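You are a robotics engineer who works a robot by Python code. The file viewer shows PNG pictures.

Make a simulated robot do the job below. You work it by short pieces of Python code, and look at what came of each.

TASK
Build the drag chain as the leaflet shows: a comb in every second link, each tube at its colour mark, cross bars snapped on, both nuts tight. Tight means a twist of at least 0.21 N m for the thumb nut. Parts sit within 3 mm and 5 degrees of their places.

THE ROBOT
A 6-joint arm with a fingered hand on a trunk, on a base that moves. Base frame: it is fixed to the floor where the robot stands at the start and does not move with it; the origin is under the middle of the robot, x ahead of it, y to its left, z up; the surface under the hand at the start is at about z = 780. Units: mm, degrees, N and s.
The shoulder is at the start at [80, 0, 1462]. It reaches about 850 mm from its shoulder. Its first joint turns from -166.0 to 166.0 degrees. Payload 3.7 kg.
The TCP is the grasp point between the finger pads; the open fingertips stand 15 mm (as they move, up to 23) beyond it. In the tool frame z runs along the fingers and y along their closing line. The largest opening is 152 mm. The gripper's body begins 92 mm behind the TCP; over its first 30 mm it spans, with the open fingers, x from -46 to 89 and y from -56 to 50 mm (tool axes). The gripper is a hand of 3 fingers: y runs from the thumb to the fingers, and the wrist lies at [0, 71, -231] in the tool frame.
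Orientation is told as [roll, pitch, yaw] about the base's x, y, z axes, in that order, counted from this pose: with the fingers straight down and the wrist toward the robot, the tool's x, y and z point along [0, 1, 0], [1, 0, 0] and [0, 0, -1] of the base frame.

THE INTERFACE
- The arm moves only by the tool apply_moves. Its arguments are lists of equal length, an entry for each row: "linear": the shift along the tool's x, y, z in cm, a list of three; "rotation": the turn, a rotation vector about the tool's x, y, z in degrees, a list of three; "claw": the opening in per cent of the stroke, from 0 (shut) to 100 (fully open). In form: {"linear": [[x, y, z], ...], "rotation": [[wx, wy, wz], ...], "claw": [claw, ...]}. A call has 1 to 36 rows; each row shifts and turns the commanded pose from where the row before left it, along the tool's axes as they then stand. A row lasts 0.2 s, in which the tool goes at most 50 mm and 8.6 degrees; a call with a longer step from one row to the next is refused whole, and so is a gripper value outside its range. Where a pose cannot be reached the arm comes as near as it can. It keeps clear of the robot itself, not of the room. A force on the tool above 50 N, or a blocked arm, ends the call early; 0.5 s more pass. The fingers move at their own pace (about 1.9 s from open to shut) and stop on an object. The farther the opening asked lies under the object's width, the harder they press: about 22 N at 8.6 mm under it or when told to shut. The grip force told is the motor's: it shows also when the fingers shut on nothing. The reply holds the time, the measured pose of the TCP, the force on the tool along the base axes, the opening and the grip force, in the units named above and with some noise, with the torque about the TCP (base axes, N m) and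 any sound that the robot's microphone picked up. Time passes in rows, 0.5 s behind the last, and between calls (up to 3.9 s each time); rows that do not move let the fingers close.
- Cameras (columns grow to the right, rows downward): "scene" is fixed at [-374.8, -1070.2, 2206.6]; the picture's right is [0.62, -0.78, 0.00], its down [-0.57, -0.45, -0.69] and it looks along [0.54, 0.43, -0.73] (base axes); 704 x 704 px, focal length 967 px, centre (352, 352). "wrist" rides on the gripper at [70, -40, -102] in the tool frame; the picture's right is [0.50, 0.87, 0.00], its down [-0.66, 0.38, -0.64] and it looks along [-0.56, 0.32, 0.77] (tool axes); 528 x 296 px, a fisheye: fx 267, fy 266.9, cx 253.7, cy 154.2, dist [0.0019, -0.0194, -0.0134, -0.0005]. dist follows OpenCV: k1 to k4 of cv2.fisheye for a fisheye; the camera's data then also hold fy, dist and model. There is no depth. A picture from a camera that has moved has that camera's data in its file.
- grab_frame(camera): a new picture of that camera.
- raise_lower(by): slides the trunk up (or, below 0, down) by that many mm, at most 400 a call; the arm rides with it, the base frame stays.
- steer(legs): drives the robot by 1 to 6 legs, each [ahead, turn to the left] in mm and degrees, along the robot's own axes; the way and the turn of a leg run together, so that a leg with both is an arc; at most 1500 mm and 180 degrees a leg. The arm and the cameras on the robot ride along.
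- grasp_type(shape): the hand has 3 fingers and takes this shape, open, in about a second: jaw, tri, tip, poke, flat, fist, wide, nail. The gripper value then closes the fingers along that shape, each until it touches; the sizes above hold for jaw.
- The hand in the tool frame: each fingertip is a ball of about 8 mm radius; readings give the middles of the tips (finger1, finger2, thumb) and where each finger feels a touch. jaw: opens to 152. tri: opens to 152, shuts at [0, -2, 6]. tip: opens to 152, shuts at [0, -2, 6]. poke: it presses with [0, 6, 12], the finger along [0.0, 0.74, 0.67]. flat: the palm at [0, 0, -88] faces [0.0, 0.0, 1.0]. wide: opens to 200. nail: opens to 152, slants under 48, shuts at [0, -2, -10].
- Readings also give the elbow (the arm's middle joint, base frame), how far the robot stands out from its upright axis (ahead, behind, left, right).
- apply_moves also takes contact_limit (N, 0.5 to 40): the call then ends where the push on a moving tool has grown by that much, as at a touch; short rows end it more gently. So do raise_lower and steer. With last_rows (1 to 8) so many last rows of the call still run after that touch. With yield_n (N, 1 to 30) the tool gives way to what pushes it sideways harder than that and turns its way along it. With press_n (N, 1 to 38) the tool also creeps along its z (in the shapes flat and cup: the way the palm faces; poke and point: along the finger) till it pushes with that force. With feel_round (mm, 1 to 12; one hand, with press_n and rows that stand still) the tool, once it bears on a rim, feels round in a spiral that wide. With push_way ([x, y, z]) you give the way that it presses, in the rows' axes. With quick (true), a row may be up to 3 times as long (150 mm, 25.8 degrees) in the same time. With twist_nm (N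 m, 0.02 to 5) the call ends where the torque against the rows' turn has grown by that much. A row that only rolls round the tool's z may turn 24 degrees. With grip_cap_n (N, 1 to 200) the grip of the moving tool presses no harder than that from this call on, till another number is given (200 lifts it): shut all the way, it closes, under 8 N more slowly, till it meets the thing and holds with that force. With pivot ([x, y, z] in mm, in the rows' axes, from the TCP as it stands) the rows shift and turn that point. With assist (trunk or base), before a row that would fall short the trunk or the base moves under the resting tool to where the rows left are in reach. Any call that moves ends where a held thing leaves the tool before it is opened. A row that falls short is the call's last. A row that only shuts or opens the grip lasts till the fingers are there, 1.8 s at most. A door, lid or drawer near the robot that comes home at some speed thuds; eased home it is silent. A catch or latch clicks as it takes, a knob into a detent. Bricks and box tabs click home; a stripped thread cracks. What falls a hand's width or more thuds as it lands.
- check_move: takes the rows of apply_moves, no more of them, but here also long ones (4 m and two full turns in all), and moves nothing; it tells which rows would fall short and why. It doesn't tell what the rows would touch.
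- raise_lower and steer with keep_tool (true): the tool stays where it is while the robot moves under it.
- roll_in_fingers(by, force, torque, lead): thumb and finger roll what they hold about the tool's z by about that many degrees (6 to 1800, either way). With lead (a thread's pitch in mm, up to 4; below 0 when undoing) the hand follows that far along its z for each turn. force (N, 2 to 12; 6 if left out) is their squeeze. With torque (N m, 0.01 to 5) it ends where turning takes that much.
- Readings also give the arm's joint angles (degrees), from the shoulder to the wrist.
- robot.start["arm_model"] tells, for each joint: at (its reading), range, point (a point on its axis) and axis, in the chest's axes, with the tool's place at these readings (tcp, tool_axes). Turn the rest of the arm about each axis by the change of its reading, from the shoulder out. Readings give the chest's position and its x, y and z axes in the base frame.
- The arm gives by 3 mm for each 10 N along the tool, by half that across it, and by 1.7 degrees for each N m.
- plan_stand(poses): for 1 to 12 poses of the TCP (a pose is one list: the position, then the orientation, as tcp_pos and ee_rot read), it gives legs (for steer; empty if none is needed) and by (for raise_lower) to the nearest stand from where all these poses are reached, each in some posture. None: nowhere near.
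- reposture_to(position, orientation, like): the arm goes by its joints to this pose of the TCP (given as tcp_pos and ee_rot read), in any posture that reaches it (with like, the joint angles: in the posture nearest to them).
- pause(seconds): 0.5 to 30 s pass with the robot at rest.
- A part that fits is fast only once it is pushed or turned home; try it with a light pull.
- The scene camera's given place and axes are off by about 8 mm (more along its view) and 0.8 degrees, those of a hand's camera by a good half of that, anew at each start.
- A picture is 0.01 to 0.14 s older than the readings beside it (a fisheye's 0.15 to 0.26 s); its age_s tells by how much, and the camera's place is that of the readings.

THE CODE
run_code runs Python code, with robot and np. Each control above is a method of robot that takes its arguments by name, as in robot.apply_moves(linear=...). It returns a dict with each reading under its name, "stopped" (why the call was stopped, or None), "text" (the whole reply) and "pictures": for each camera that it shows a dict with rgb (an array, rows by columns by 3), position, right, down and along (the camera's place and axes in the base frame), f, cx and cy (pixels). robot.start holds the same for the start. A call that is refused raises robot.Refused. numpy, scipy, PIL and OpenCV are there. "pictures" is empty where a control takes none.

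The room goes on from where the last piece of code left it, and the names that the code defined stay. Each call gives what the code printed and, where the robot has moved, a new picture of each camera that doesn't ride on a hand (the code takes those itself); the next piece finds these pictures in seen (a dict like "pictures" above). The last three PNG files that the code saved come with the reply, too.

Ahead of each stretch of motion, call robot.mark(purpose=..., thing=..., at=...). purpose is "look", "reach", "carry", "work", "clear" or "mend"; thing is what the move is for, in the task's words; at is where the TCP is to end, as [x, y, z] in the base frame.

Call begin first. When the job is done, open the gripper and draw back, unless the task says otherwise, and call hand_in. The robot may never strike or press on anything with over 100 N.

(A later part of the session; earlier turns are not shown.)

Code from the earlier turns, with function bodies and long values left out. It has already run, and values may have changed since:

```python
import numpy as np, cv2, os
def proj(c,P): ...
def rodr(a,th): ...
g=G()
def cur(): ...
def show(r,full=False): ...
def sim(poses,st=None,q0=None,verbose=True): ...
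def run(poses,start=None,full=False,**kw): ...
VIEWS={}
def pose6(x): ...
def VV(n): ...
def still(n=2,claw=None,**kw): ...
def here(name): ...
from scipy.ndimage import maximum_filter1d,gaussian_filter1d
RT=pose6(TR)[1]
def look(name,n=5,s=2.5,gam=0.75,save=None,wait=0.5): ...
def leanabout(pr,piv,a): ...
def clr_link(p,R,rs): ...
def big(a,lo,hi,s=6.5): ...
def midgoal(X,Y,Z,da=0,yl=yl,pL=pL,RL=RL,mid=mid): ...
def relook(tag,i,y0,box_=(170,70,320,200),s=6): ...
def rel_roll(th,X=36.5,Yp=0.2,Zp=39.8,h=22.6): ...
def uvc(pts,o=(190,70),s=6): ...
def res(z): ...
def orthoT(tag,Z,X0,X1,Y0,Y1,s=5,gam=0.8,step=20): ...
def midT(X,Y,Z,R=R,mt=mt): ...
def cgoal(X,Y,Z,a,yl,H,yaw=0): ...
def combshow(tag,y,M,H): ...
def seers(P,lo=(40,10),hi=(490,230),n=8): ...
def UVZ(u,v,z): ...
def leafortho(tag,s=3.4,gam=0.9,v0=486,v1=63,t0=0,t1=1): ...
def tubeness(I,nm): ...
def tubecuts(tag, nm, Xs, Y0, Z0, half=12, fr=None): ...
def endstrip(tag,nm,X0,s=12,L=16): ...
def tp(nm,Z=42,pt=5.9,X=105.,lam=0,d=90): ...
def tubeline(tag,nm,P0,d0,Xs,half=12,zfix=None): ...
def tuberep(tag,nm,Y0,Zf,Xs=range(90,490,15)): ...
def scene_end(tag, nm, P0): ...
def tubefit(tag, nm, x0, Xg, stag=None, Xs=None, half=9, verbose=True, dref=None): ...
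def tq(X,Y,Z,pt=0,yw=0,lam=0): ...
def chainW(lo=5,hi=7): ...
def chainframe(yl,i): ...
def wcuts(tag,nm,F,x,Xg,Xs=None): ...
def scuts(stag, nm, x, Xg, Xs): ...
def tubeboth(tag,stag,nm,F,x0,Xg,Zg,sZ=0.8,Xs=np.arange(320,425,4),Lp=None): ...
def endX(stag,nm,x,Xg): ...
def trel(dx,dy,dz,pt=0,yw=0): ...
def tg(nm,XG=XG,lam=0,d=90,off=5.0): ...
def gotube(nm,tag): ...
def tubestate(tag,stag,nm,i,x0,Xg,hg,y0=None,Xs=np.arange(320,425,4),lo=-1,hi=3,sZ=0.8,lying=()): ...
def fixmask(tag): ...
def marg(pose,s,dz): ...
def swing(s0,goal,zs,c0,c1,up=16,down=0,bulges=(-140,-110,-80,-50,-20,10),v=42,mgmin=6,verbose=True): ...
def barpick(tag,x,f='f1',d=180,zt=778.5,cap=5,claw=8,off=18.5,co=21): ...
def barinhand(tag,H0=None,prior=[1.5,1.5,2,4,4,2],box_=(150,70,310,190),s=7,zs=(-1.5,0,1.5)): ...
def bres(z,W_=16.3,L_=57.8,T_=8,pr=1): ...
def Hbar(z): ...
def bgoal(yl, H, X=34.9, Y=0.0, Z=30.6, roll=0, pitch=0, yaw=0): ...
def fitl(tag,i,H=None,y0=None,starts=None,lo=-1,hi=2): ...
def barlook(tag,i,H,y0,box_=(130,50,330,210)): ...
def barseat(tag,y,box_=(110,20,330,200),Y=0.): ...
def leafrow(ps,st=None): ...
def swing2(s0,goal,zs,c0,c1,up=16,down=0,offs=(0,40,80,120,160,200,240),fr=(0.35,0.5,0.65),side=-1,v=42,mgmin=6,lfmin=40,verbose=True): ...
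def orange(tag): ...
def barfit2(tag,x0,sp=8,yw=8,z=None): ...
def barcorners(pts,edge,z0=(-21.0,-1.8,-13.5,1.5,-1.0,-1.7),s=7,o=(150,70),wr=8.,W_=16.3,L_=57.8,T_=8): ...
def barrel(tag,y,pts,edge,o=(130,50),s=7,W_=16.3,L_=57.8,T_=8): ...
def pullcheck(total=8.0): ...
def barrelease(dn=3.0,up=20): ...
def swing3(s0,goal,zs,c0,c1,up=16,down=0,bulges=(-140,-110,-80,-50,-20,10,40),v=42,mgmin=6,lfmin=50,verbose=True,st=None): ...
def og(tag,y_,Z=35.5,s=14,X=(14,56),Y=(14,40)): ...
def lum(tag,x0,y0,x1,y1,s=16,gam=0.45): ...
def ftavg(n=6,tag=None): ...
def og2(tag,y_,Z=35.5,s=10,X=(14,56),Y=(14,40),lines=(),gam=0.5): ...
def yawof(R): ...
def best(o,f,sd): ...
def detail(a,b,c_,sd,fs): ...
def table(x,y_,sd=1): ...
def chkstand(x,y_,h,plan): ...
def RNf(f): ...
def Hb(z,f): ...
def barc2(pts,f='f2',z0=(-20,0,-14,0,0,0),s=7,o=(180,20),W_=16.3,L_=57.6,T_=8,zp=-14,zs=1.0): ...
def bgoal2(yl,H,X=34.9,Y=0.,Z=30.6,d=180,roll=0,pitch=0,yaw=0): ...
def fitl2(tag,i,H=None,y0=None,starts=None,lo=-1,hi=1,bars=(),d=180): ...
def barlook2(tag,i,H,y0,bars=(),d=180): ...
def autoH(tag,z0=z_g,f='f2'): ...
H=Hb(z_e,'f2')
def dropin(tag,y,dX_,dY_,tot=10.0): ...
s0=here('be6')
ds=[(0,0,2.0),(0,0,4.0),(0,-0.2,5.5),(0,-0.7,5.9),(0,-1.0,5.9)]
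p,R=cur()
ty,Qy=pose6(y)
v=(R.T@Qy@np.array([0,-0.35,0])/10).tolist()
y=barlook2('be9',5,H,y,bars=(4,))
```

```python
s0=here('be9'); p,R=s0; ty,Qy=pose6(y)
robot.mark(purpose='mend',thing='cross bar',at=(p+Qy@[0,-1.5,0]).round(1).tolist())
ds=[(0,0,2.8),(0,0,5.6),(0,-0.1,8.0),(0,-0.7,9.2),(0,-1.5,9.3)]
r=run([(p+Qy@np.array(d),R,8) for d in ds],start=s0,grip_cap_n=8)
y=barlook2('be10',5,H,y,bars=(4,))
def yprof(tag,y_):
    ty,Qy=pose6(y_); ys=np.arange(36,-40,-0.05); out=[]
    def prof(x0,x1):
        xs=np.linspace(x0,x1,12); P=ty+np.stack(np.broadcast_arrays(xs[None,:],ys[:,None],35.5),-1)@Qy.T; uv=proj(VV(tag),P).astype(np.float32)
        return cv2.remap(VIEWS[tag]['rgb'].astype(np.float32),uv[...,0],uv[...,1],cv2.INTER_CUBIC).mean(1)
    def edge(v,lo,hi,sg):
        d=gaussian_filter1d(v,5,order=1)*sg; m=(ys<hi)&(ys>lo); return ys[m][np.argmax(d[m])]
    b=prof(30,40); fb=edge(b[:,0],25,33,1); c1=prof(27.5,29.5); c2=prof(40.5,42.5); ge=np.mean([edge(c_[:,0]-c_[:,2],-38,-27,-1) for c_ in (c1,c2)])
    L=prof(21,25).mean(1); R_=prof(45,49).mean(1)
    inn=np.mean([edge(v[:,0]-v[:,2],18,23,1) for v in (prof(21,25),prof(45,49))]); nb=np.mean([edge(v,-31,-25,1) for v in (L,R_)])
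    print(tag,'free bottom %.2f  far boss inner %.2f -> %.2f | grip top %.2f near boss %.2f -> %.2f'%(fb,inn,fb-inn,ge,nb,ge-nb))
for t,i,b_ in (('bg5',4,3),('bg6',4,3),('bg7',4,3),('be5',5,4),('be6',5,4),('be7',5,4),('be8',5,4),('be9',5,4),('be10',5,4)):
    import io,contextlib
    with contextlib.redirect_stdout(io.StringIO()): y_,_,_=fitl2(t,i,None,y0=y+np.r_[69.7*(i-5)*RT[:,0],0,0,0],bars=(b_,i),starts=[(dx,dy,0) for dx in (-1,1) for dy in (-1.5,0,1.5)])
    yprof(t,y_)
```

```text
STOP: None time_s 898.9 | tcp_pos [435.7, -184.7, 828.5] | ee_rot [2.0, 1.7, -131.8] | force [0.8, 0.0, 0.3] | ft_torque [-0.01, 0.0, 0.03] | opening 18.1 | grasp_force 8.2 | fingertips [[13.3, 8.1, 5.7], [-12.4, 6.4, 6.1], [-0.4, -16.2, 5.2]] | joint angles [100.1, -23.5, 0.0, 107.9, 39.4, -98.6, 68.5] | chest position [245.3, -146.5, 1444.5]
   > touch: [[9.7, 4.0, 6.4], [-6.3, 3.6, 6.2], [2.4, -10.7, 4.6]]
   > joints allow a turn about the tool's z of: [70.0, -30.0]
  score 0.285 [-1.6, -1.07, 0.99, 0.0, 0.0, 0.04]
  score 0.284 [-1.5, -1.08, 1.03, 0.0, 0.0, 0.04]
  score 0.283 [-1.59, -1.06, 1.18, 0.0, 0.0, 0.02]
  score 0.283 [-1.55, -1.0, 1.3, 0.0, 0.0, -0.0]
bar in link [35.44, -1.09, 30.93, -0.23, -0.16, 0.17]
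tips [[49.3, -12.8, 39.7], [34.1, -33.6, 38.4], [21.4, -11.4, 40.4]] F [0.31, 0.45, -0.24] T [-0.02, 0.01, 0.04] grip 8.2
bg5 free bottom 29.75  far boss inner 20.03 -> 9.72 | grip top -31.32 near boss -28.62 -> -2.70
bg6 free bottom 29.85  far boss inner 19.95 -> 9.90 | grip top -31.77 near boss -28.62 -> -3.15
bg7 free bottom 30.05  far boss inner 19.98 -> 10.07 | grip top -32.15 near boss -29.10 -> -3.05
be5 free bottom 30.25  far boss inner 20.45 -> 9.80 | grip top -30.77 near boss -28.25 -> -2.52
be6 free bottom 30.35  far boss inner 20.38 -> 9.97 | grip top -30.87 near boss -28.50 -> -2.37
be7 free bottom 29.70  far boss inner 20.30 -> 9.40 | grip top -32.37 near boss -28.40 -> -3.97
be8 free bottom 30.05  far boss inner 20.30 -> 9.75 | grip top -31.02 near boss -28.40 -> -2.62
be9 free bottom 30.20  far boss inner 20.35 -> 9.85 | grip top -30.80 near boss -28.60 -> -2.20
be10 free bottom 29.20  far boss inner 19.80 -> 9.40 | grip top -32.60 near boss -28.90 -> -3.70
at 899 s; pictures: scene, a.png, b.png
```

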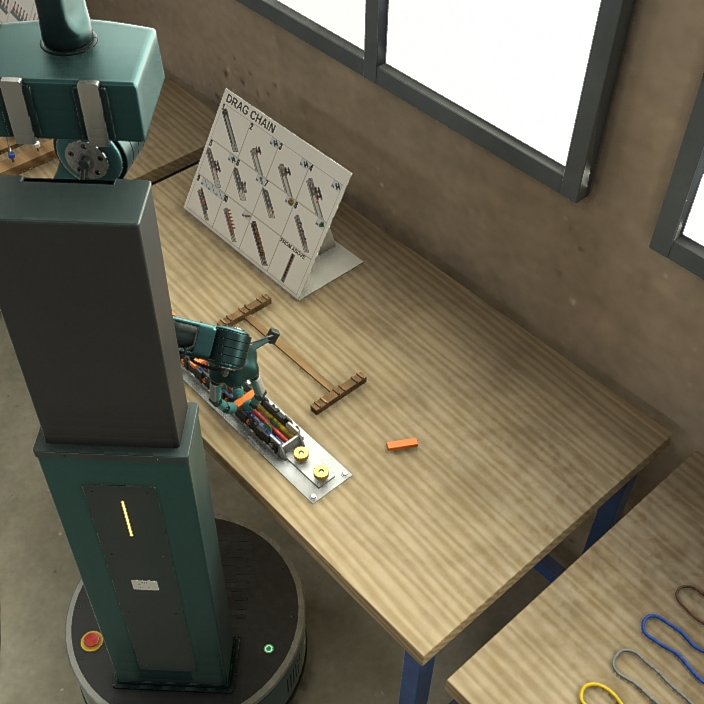

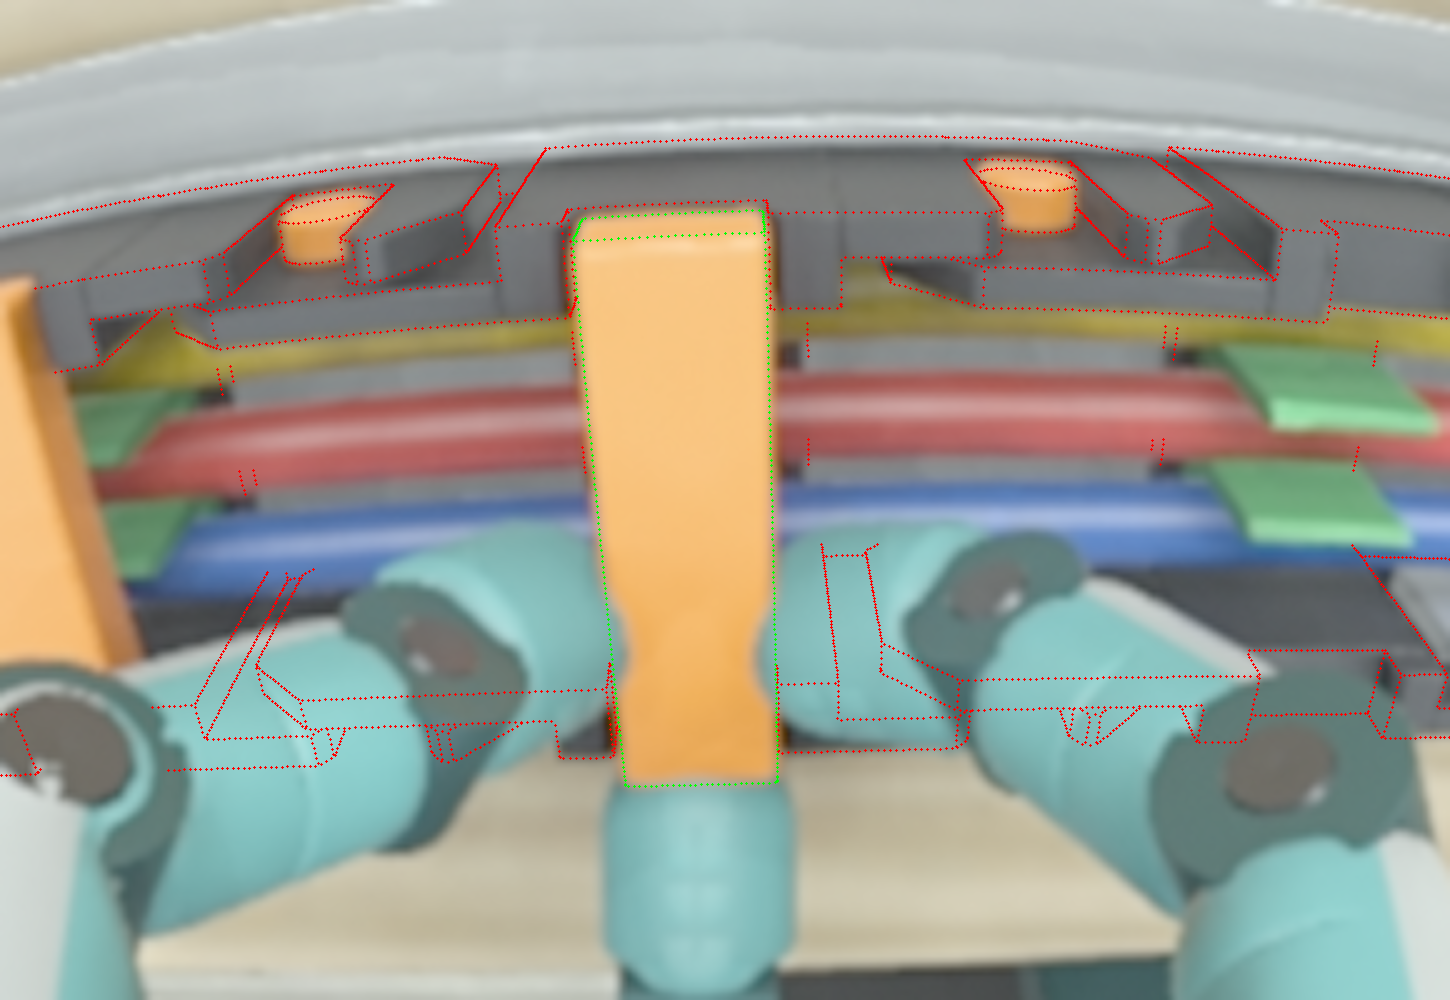

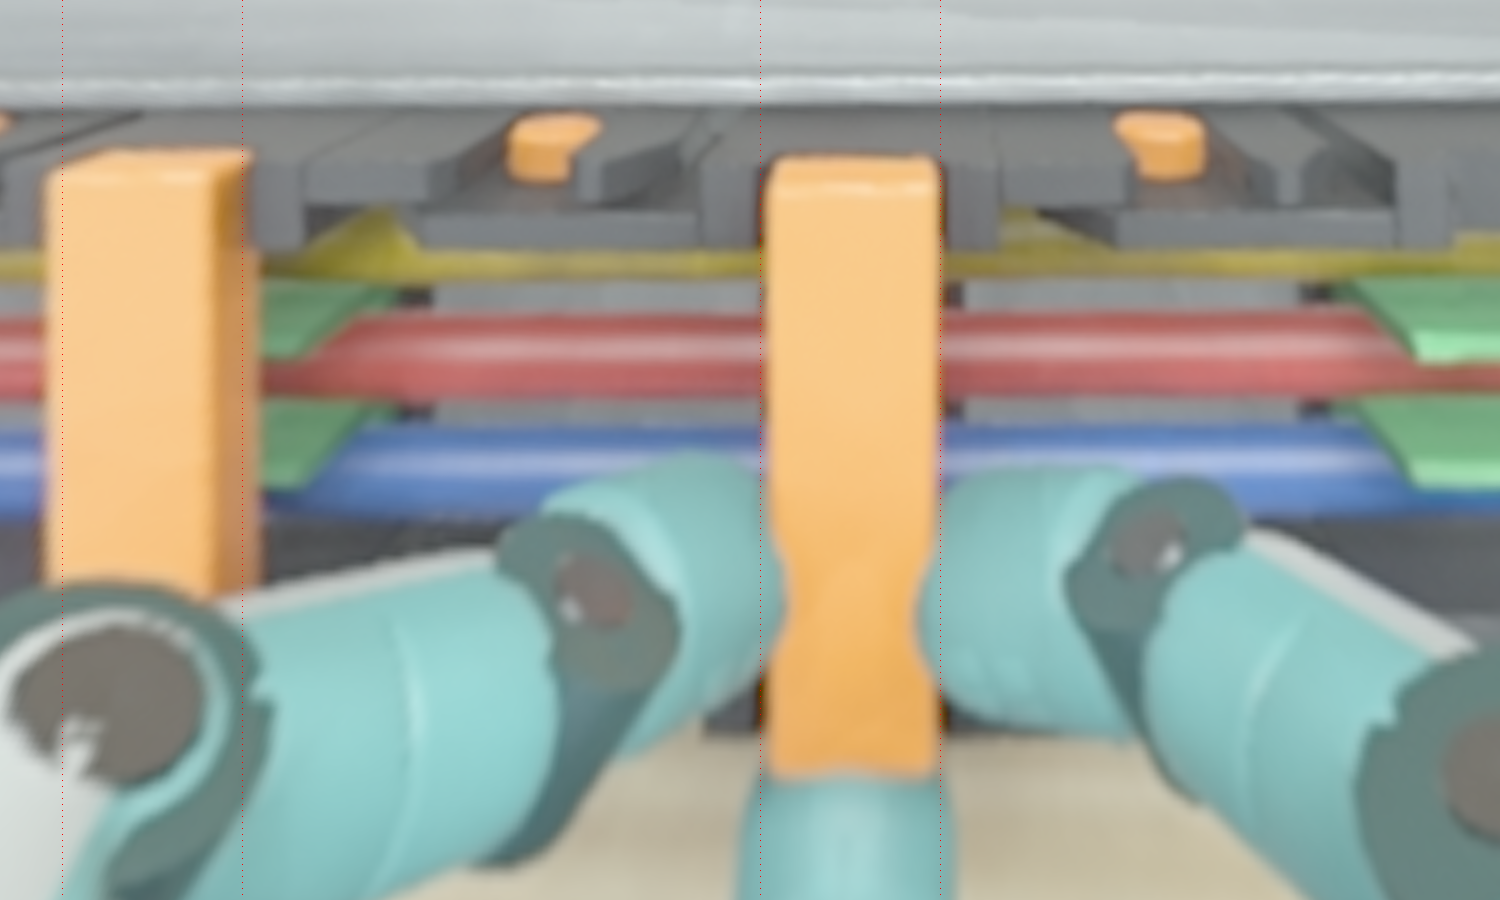

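```python
s0=here('be10'); p,R=s0; ty,Qy=pose6(y)
ds=[(0,-0.4,-0.2),(0,-0.7,-0.9),(0,-0.8,-1.8),(0,-0.8,-2.7),(0,-0.8,-3.6),(0,-0.8,-4.5),(0,-0.8,-5.4)]
r=run([(p+Qy@np.array(d),R,8) for d in ds],start=s0,contact_limit=4)
y=barlook2('be11',5,H,y,bars=(4,)); yprof('be11',y)
```

```text
STOP: stopped in row 6: the force on the tool changed by as much as was asked; the commanded pose now lies on the row's line, as far along as the tool got time_s 901.2 | tcp_pos [434.7, -184.5, 826.3] | ee_rot [2.0, 1.7, -131.8] | force [0.3, -0.1, 1.5] | ft_torque [-0.01, -0.03, -0.01] | opening 18.2 | grasp_force 8.4 | fingertips [[13.3, 8.1, 5.7], [-12.4, 6.4, 6.1], [-0.4, -16.2, 5.2]] | joint angles [100.2, -23.5, 0.0, 107.6, 39.3, -98.4, 68.2] | chest position [245.2, -146.7, 1444.4]
   > touch: [[10.7, 3.9, 6.6], [-8.0, 3.8, 6.5], [3.2, -11.6, 4.7]]
   > joints allow a turn about the tool's z of: [70.0, -30.0]
   > stopped in row 6: the force on the tool changed by as much as was asked; the commanded pose now lies on the row's line, as far along as the tool got
  score 0.291 [0.94, -0.95, 0.37, 0.0, 0.0, 0.27]
  score 0.291 [0.95, -0.95, 0.3, 0.0, 0.0, 0.27]
  score 0.291 [0.96, -0.96, 0.29, 0.0, 0.0, 0.27]
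  score 0.283 [0.96, -0.97, 0.31, 0.0, 0.0, 0.28]
bar in link [35.38, -1.01, 29.87, -0.22, -0.04, -0.12]
tips [[49.2, -12.8, 38.6], [35.5, -34.2, 38.3], [20.7, -10.1, 38.2]] F [0.28, 0.44, 1.48] T [-0.04, 0.01, 0.02] grip 5.7
be11 free bottom 29.45  far boss inner 19.73 -> 9.72 | grip top -31.90 near boss -29.25 -> -2.65
at 902 s; pictures: scene, a.png, b.png
```

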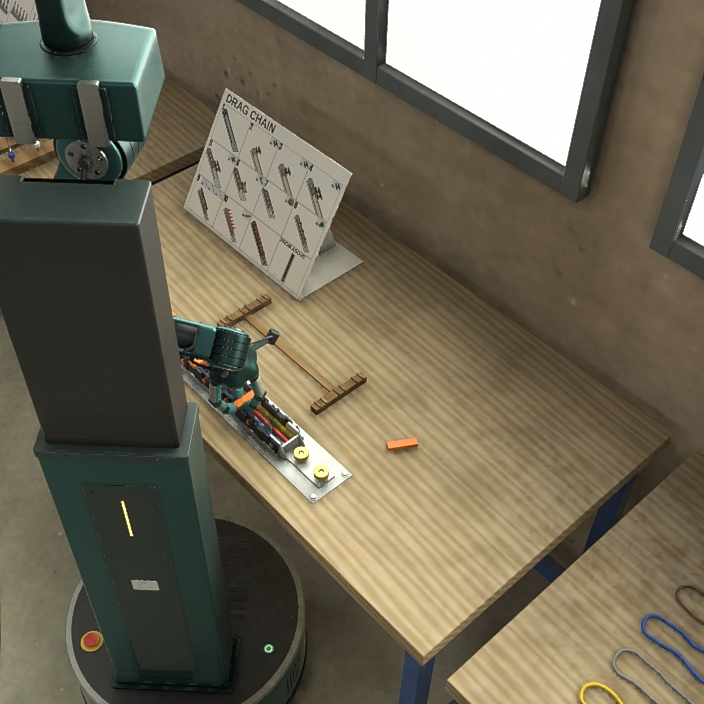

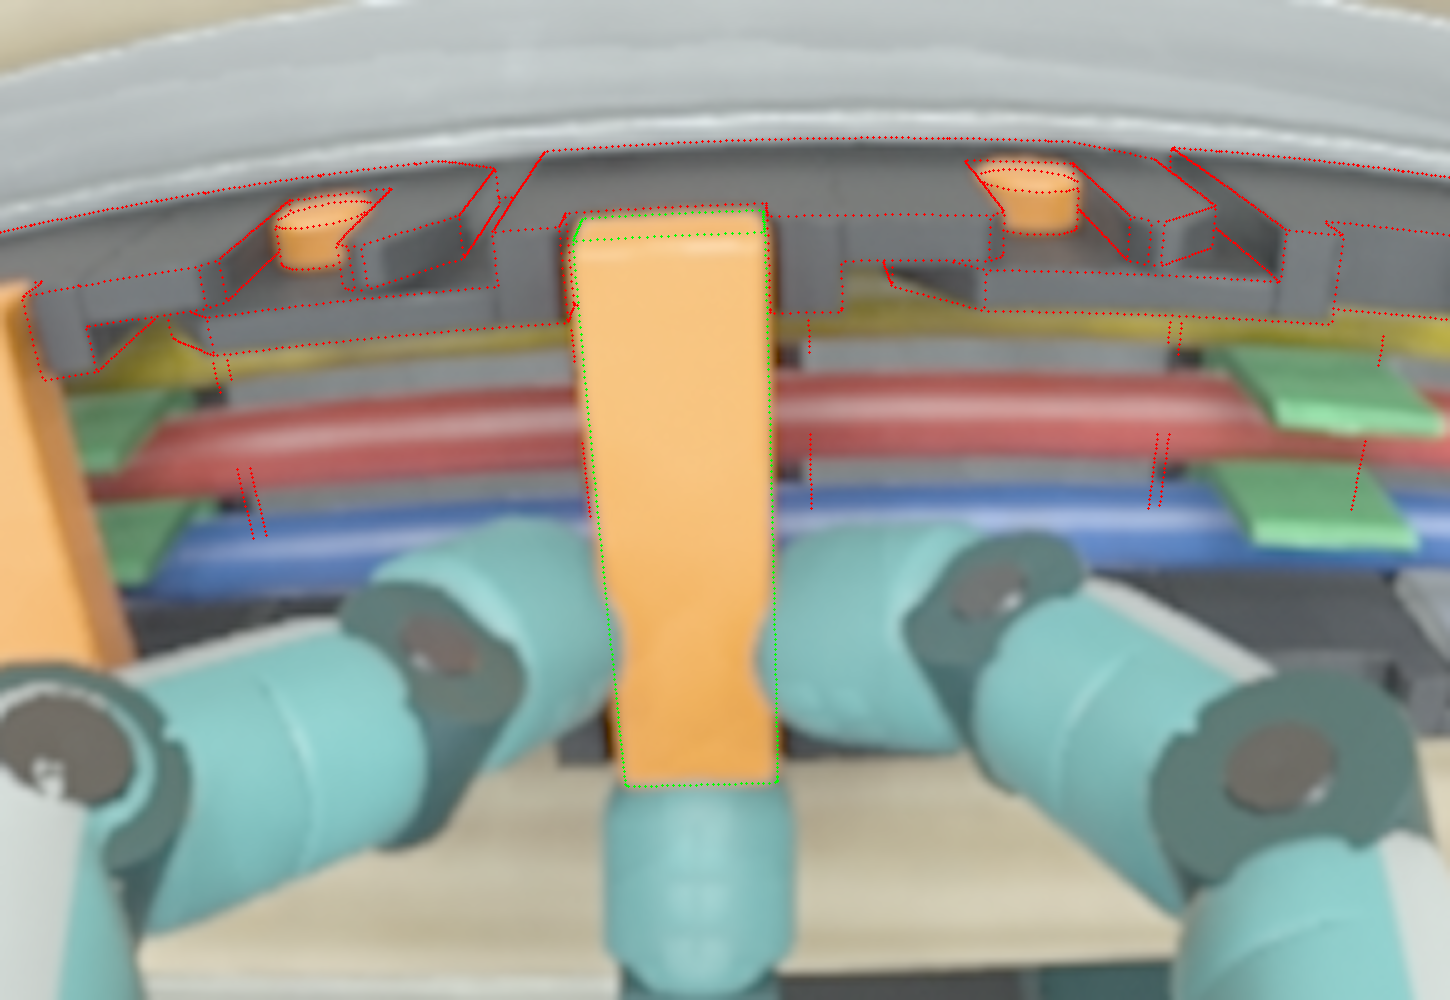

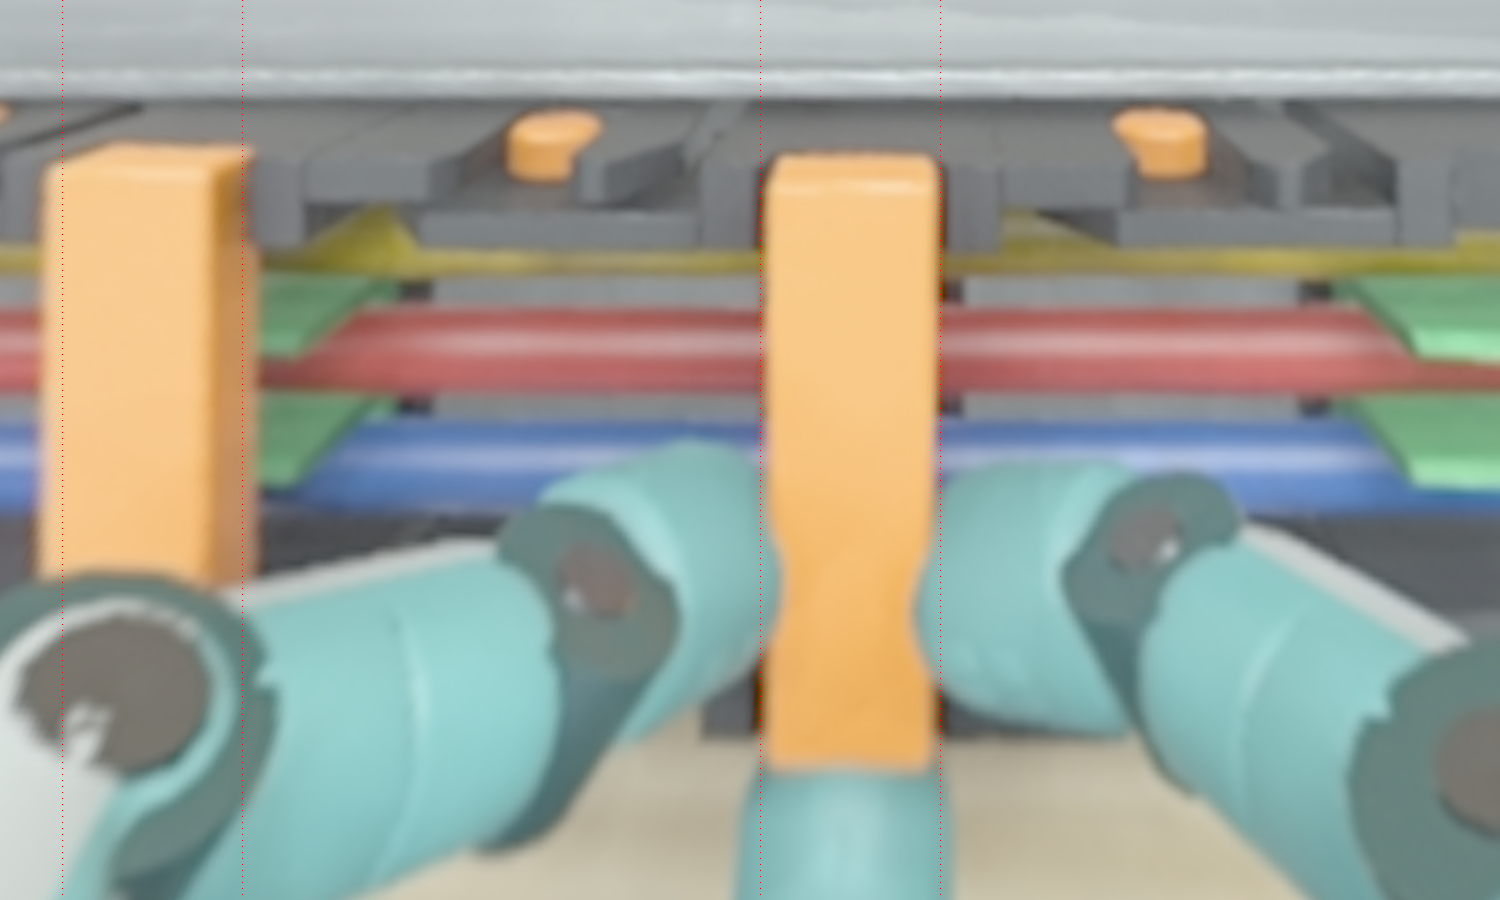

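```python
s0=here('be11'); p,R=s0; ty,Qy=pose6(y)
piv=ty+Qy@[35,29,35]; ax=Qy[:,0]
def tip(a,dY,dZ):
    Rm=rodr(ax,np.radians(-a)); return (piv+Rm@(p-piv)+Qy@[0,dY,dZ],Rm@R,8)
ps=[tip(1.0,0,0.8),tip(2.6,-0.1,1.2),tip(4.4,-0.4,1.3),tip(6,-0.7,1.3),tip(6,-0.7,1.3)]
q,bad=sim(ps); assert not bad
robot.mark(purpose='mend',thing='cross bar',at=ps[-1][0].round(1).tolist())
r=run(ps,start=s0)
y=barlook2('be12',5,H,y,bars=(4,)); yprof('be12',y)
```

```text
rows 5 margin 16 maxdq 3 leaflet 285 armlow 1021 end [93.0, -21.0, 108.0, 37.0, -99.0, 78.0]  
STOP: None time_s 903.2 | tcp_pos [433.8, -183.4, 833.9] | ee_rot [-3.1, -1.7, -131.9] | force [-0.2, 0.0, 0.5] | ft_torque [0.01, 0.01, 0.04] | opening 18.0 | grasp_force 5.3 | fingertips [[13.3, 8.1, 5.7], [-12.1, 8.1, 5.1], [0.2, -17.3, 6.4]] | joint angles [93.0, -21.4, 0.0, 108.5, 36.6, -99.2, 78.5] | chest position [245.0, -146.5, 1444.5]
   > touch: [[10.7, 3.9, 5.0], [-6.8, 3.7, 6.2], [2.8, -11.9, 5.4]]
   > joints allow a turn about the tool's z of: [70.0, -30.0]
  score 0.281 [-0.3, 0.19, -0.44, 0.0, 0.0, -0.16]
  score 0.278 [-0.3, 0.16, -0.37, 0.0, 0.0, -0.16]
  score 0.266 [-0.3, 0.16, -0.37, 0.0, 0.0, -0.16]
  score 0.266 [-0.3, 0.16, -0.37, 0.0, 0.0, -0.16]
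bar in link [35.23, -2.13, 33.95, -6.24, -0.22, 0.1]
tips [[49.0, -12.9, 43.9], [35.4, -34.2, 45.8], [20.6, -10.4, 43.2]] F [0.12, 0.22, -0.24] T [0.0, 0.01, 0.0] grip 5.9
be12 free bottom 28.75  far boss inner 19.88 -> 8.87 | grip top -38.00 near boss -30.20 -> -7.80
at 904 s; pictures: scene, a.png, b.png
```

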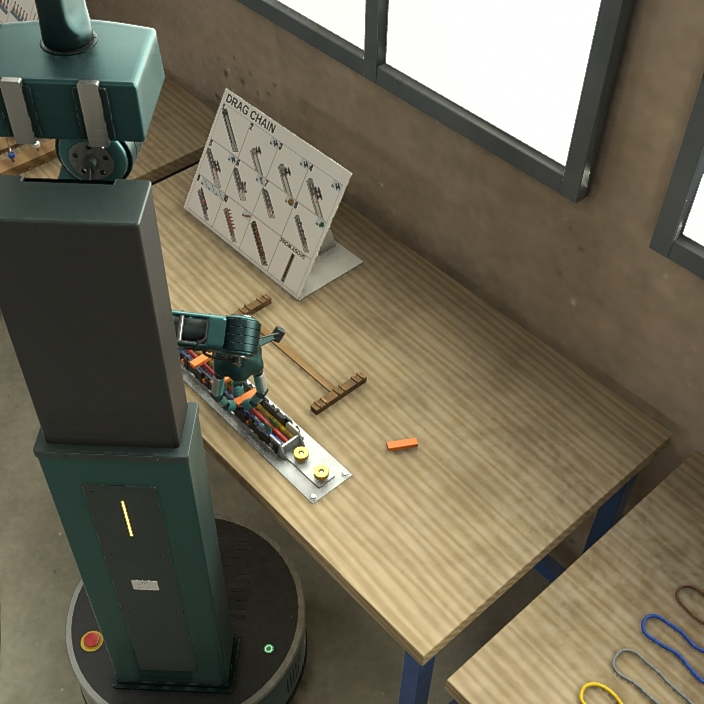

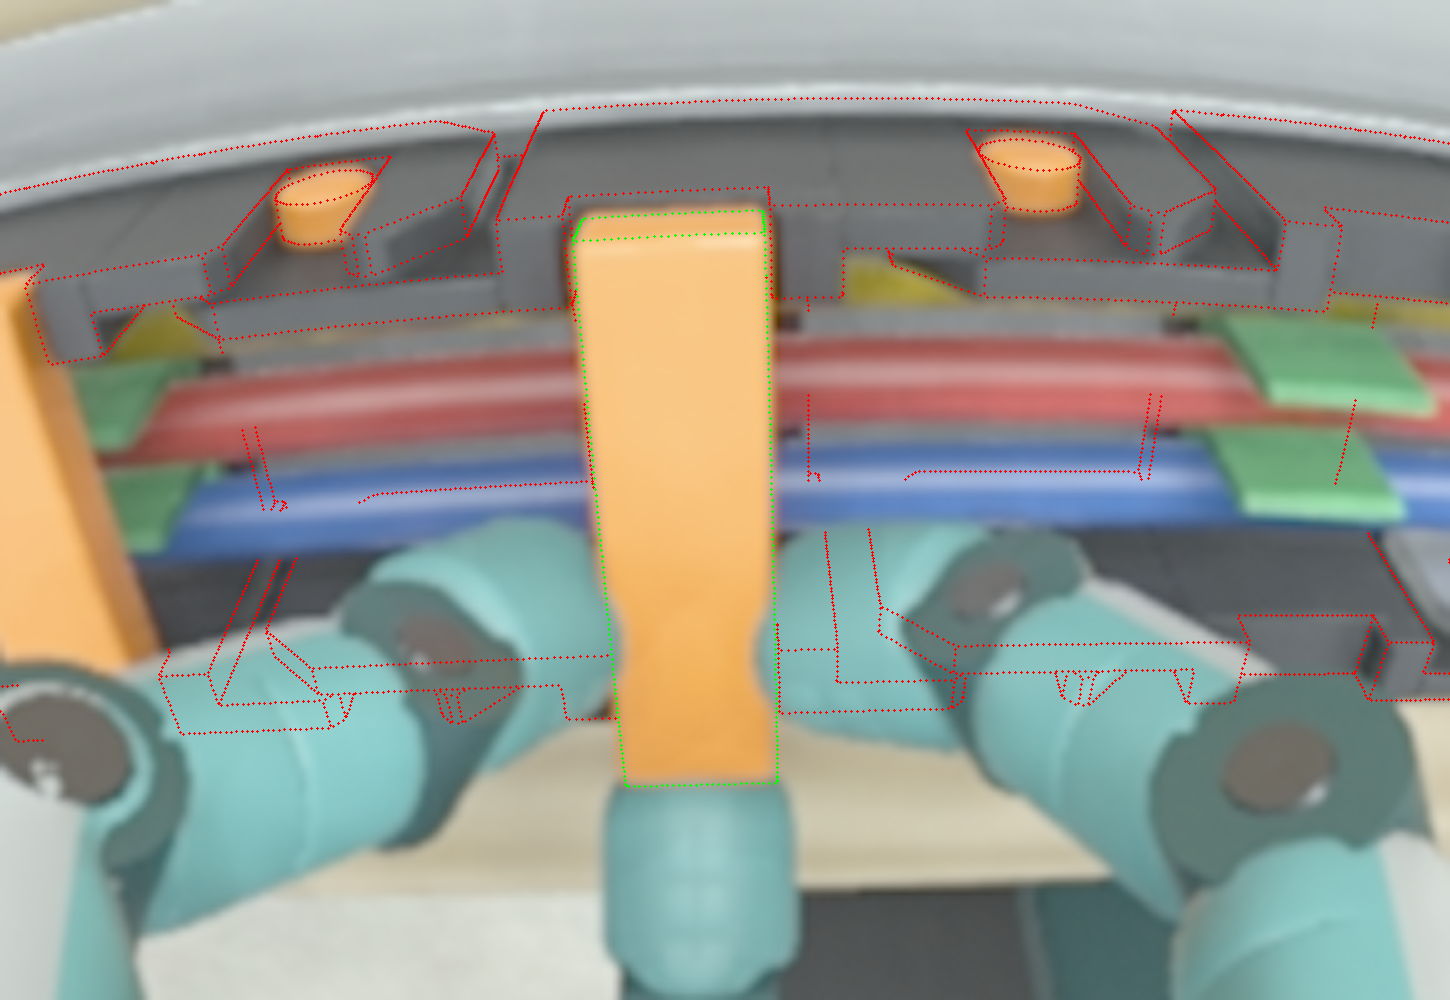

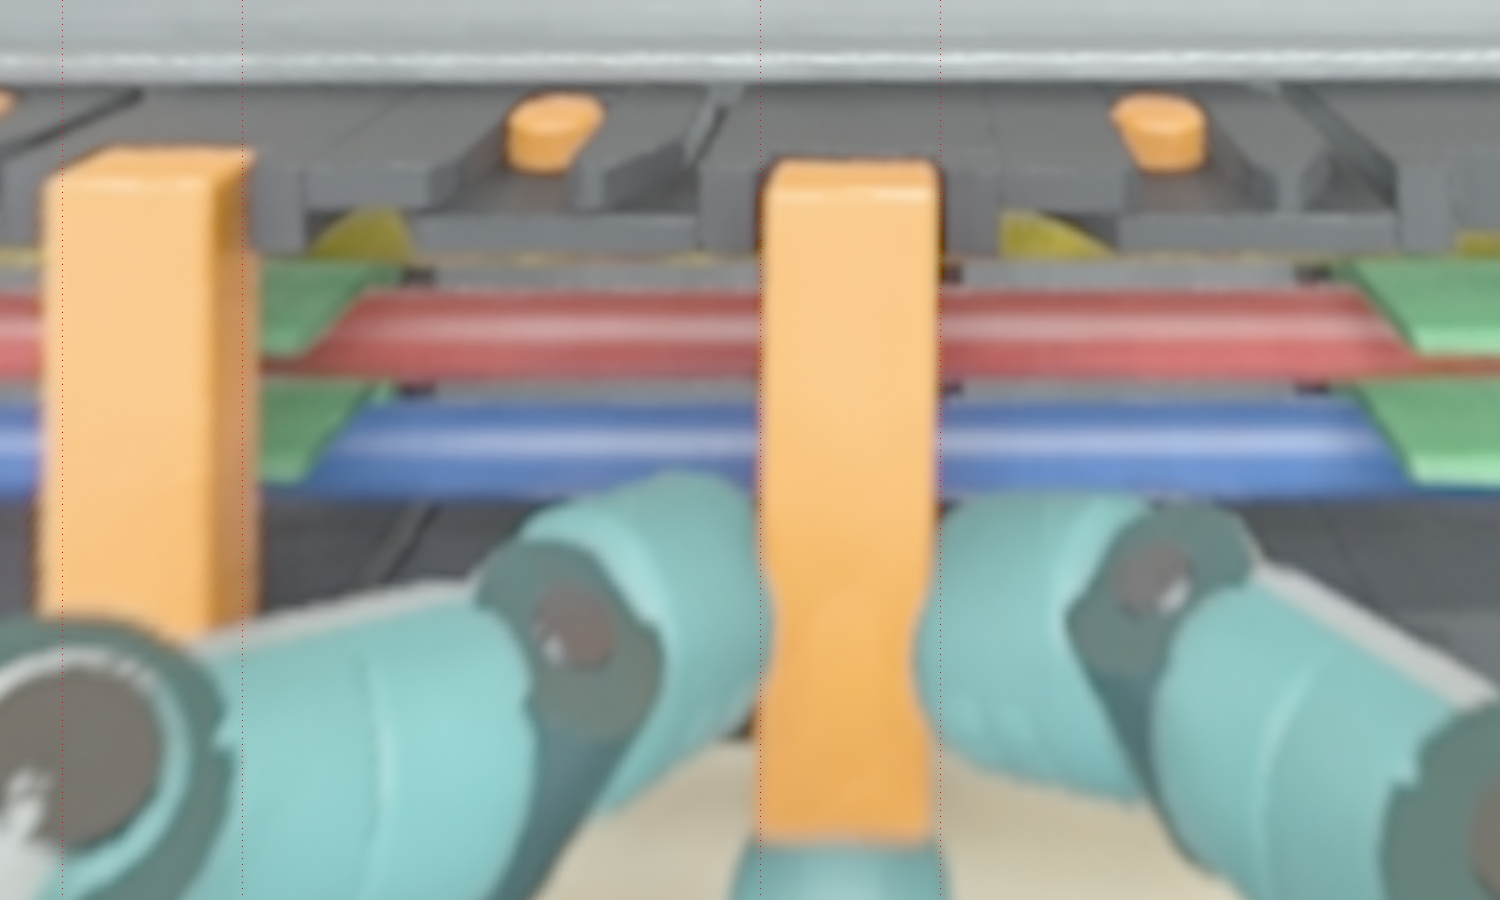

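```python
s0=here('be12'); p,R=s0; ty,Qy=pose6(y); ax=Qy[:,0]
piv=ty+Qy@[35,28.5,34]
def tip(a,dX_,dY,dZ):
    Rm=rodr(ax,np.radians(-a)); return (piv+Rm@(p-piv)+Qy@[dX_,dY,dZ],Rm@R,8)
ps=[tip(0,0.2,0,-1.0),tip(0,0.3,0,-2.2),tip(0,0.3,0,-3.3),tip(-1,0.3,0,-3.7),tip(-2,0.3,0,-4.0),tip(-3,0.3,0,-4.3),tip(-3,0.3,0,-5.3),tip(-3,0.3,0,-6.3),tip(-3,0.3,0,-7.3)]
q,bad=sim(ps); assert not bad
robot.mark(purpose='work',thing='cross bar',at=ps[-2][0].round(1).tolist())
r=run(ps,start=s0,contact_limit=4.5)
c=look('be13'); print([l for l in g.last['text'].split('\n') if 'heard' in l])
y=barlook2('be13',5,H,y,bars=(4,)); yprof('be13',y)
```

```text
rows 9 margin 16 maxdq 2 leaflet 283 armlow 1017 end [97.0, -22.0, 106.0, 38.0, -97.0, 72.0]  
STOP: stopped in row 9: the force on the tool changed by as much as was asked; the commanded pose now lies on the row's line, as far along as the tool got time_s 906.0 | tcp_pos [434.2, -184.2, 826.2] | ee_rot [-0.7, -0.1, -132.1] | force [1.4, -0.6, 2.3] | ft_torque [-0.01, 0.0, 0.03] | opening 18.0 | grasp_force 7.9 | fingertips [[13.3, 8.1, 5.7], [-12.5, 7.0, 5.6], [0.9, -16.4, 4.4]] | joint angles [96.4, -22.5, 0.0, 107.6, 37.9, -98.0, 73.5] | chest position [245.2, -146.7, 1444.4]
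   > touch: [[9.9, 4.3, 6.0], [-6.8, 3.8, 4.9], [3.5, -11.2, 5.8]]
   > joints allow a turn about the tool's z of: [70.0, -30.0]
   > stopped in row 9: the force on the tool changed by as much as was asked; the commanded pose now lies on the row's line, as far along as the tool got
[]
  score 0.252 [0.11, -0.19, 0.42, 0.0, 0.0, 0.38]
  score 0.250 [0.09, -0.14, 0.36, 0.0, 0.0, 0.36]
  score 0.246 [0.1, -0.0, 0.34, 0.0, 0.0, 0.25]
  score 0.245 [0.11, -0.24, 0.33, 0.0, 0.0, 0.41]
bar in link [35.06, -1.41, 28.84, -3.36, -0.04, -0.68]
tips [[48.7, -12.8, 38.2], [33.7, -33.8, 38.6], [21.4, -9.8, 39.7]] F [0.3, -0.04, 1.98] T [0.0, -0.03, 0.01] grip 7.5
be13 free bottom 29.95  far boss inner 20.10 -> 9.85 | grip top -32.27 near boss -28.90 -> -3.37
at 907 s; pictures: scene, a.png, b.png
```

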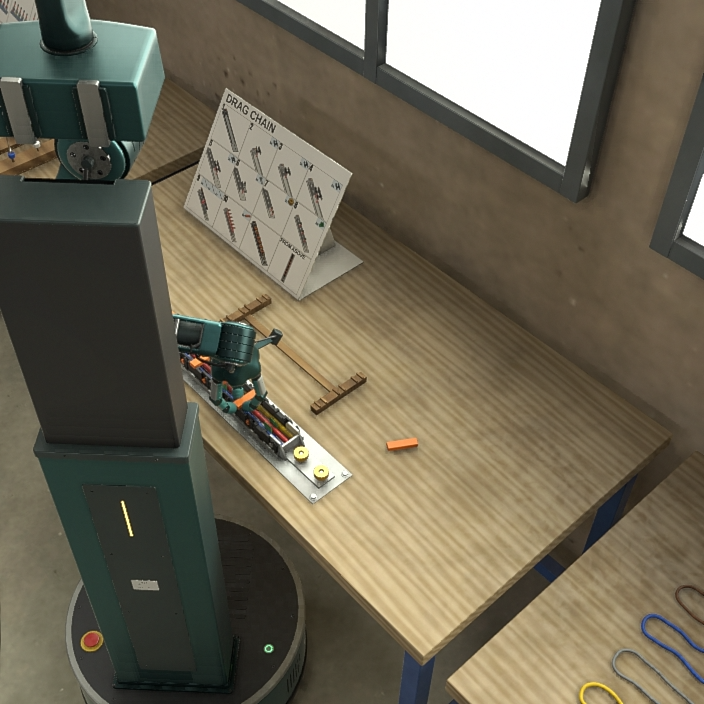

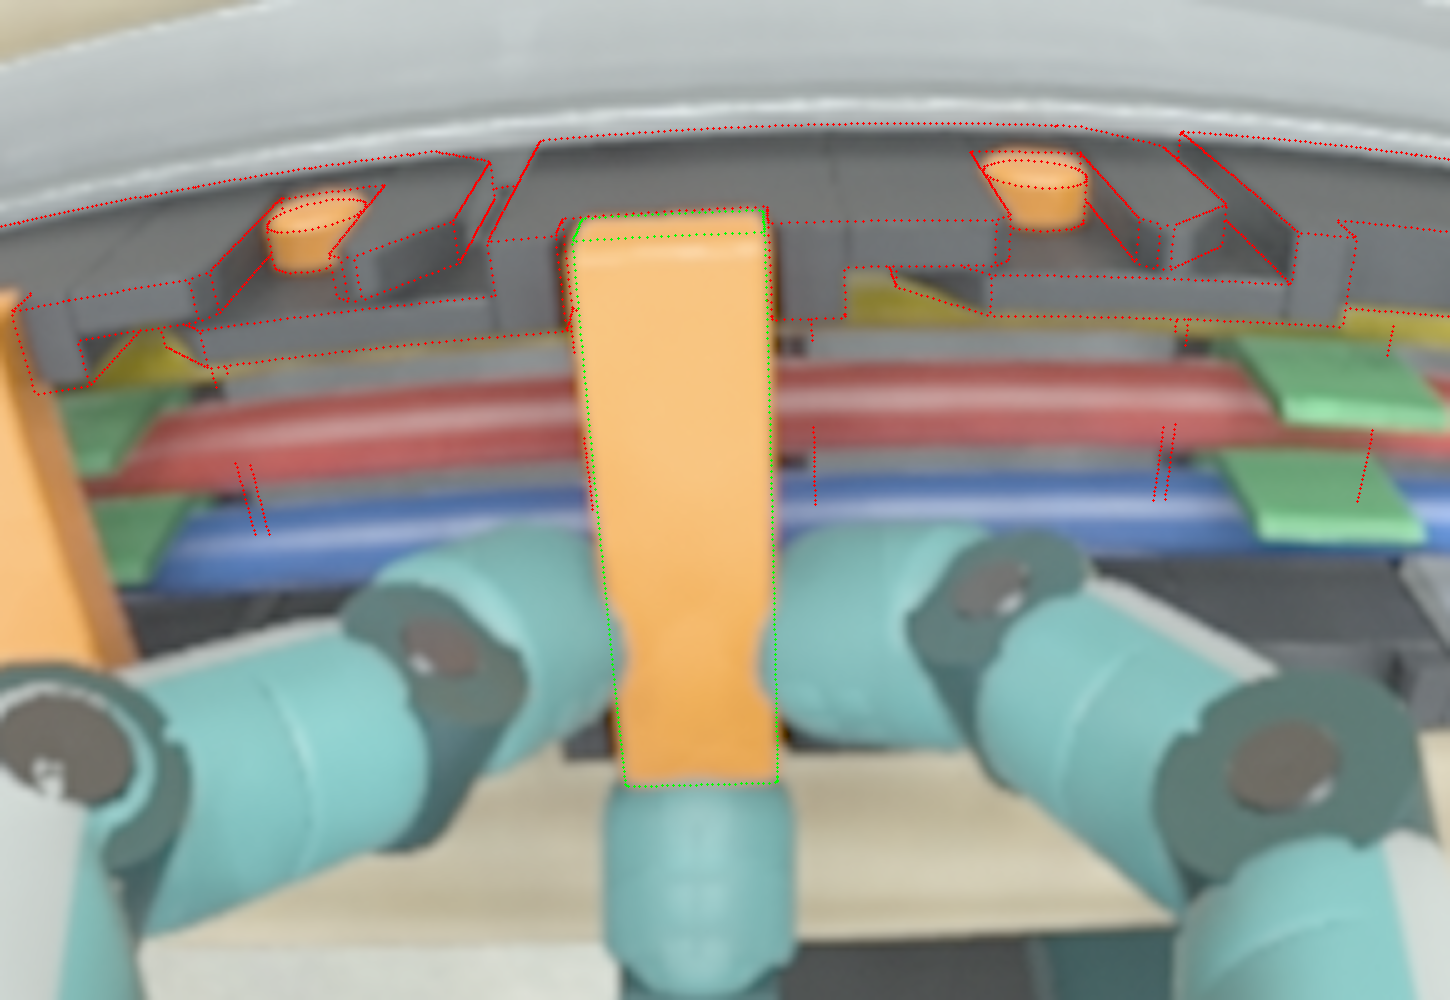

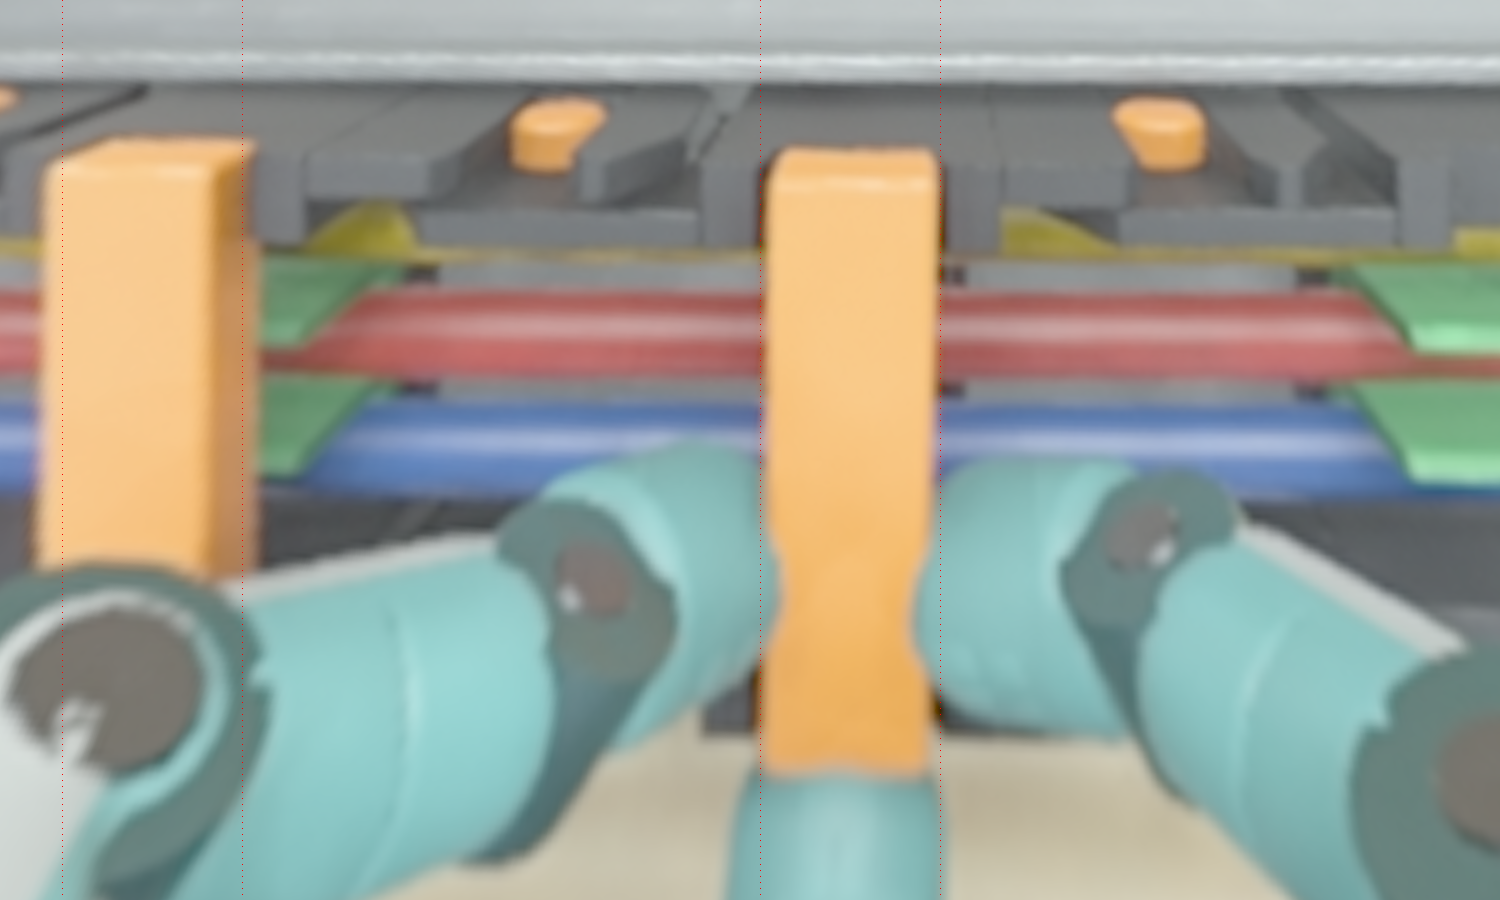

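```python
p,R=cur()
robot.mark(purpose='work',thing='cross bar',at=(p+[0,0,-2]).round(1).tolist())
r=show(still(5,press_n=11,grip_cap_n=8))
y=barlook2('be14',4,H,y,bars=(3,)); print(g.last['text'][-300:]); yprof('be14',y)
```

```text
STOP: None time_s 908.5 | tcp_pos [434.0, -183.8, 824.3] | ee_rot [-0.5, 0.0, -132.0] | force [-0.7, 0.6, 11.0] | ft_torque [-0.02, -0.03, 0.04] | opening 18.5 | grasp_force 7.8 | fingertips [[13.3, 8.1, 5.7], [-12.5, 7.0, 5.6], [0.9, -16.4, 4.4]] | joint angles [96.5, -22.4, 0.0, 107.0, 37.9, -97.7, 72.9] | chest position [244.3, -145.7, 1442.8]
   > mean force: [-0.45, 0.47, 8.35]
   > touch: [[9.9, 5.1, 5.4], [-8.0, 4.1, 5.4], [2.7, -11.5, 4.9]]
   > joints allow a turn about the tool's z of: [70.0, -30.0]
   > heard: snap
  score 0.245 [0.48, 0.11, 0.71, 0.0, 0.0, 0.19]
  score 0.241 [0.45, 0.39, 0.57, 0.0, 0.0, 0.03]
  score 0.234 [0.44, 0.17, 0.84, 0.0, 0.0, 0.16]
  score 0.233 [0.46, 0.12, 0.8, 0.0, 0.0, 0.2]
bar in link [34.75, -1.44, 27.04, -3.18, -0.11, -0.58]
tips [[48.4, -12.8, 36.4], [33.5, -33.9, 36.7], [21.1, -9.9, 37.8]] F [-0.56, 0.92, 10.85] T [-0.04, 0.0, 0.06] grip 8.0
7.7, 72.9]
elbow: [262.2, -15.8, 1116.2]
trunk travel left (down, up): [-804.0, 36.0]
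robot x, y, heading: [246.2, -147.7, 36.4]
stands out: [268.0, 268.0, 304.0, 304.0]
chest position: [244.3, -145.7, 1442.8]
chest axes: [[0.8047, 0.5937, 0.0003], [-0.5937, 0.8047, -0.0005], [-0.0006, 0.0002, 1.0]]
be14 free bottom 30.05  far boss inner 20.18 -> 9.87 | grip top -32.35 near boss -28.87 -> -3.47
at 909 s; pictures: scene, a.png, b.png
```

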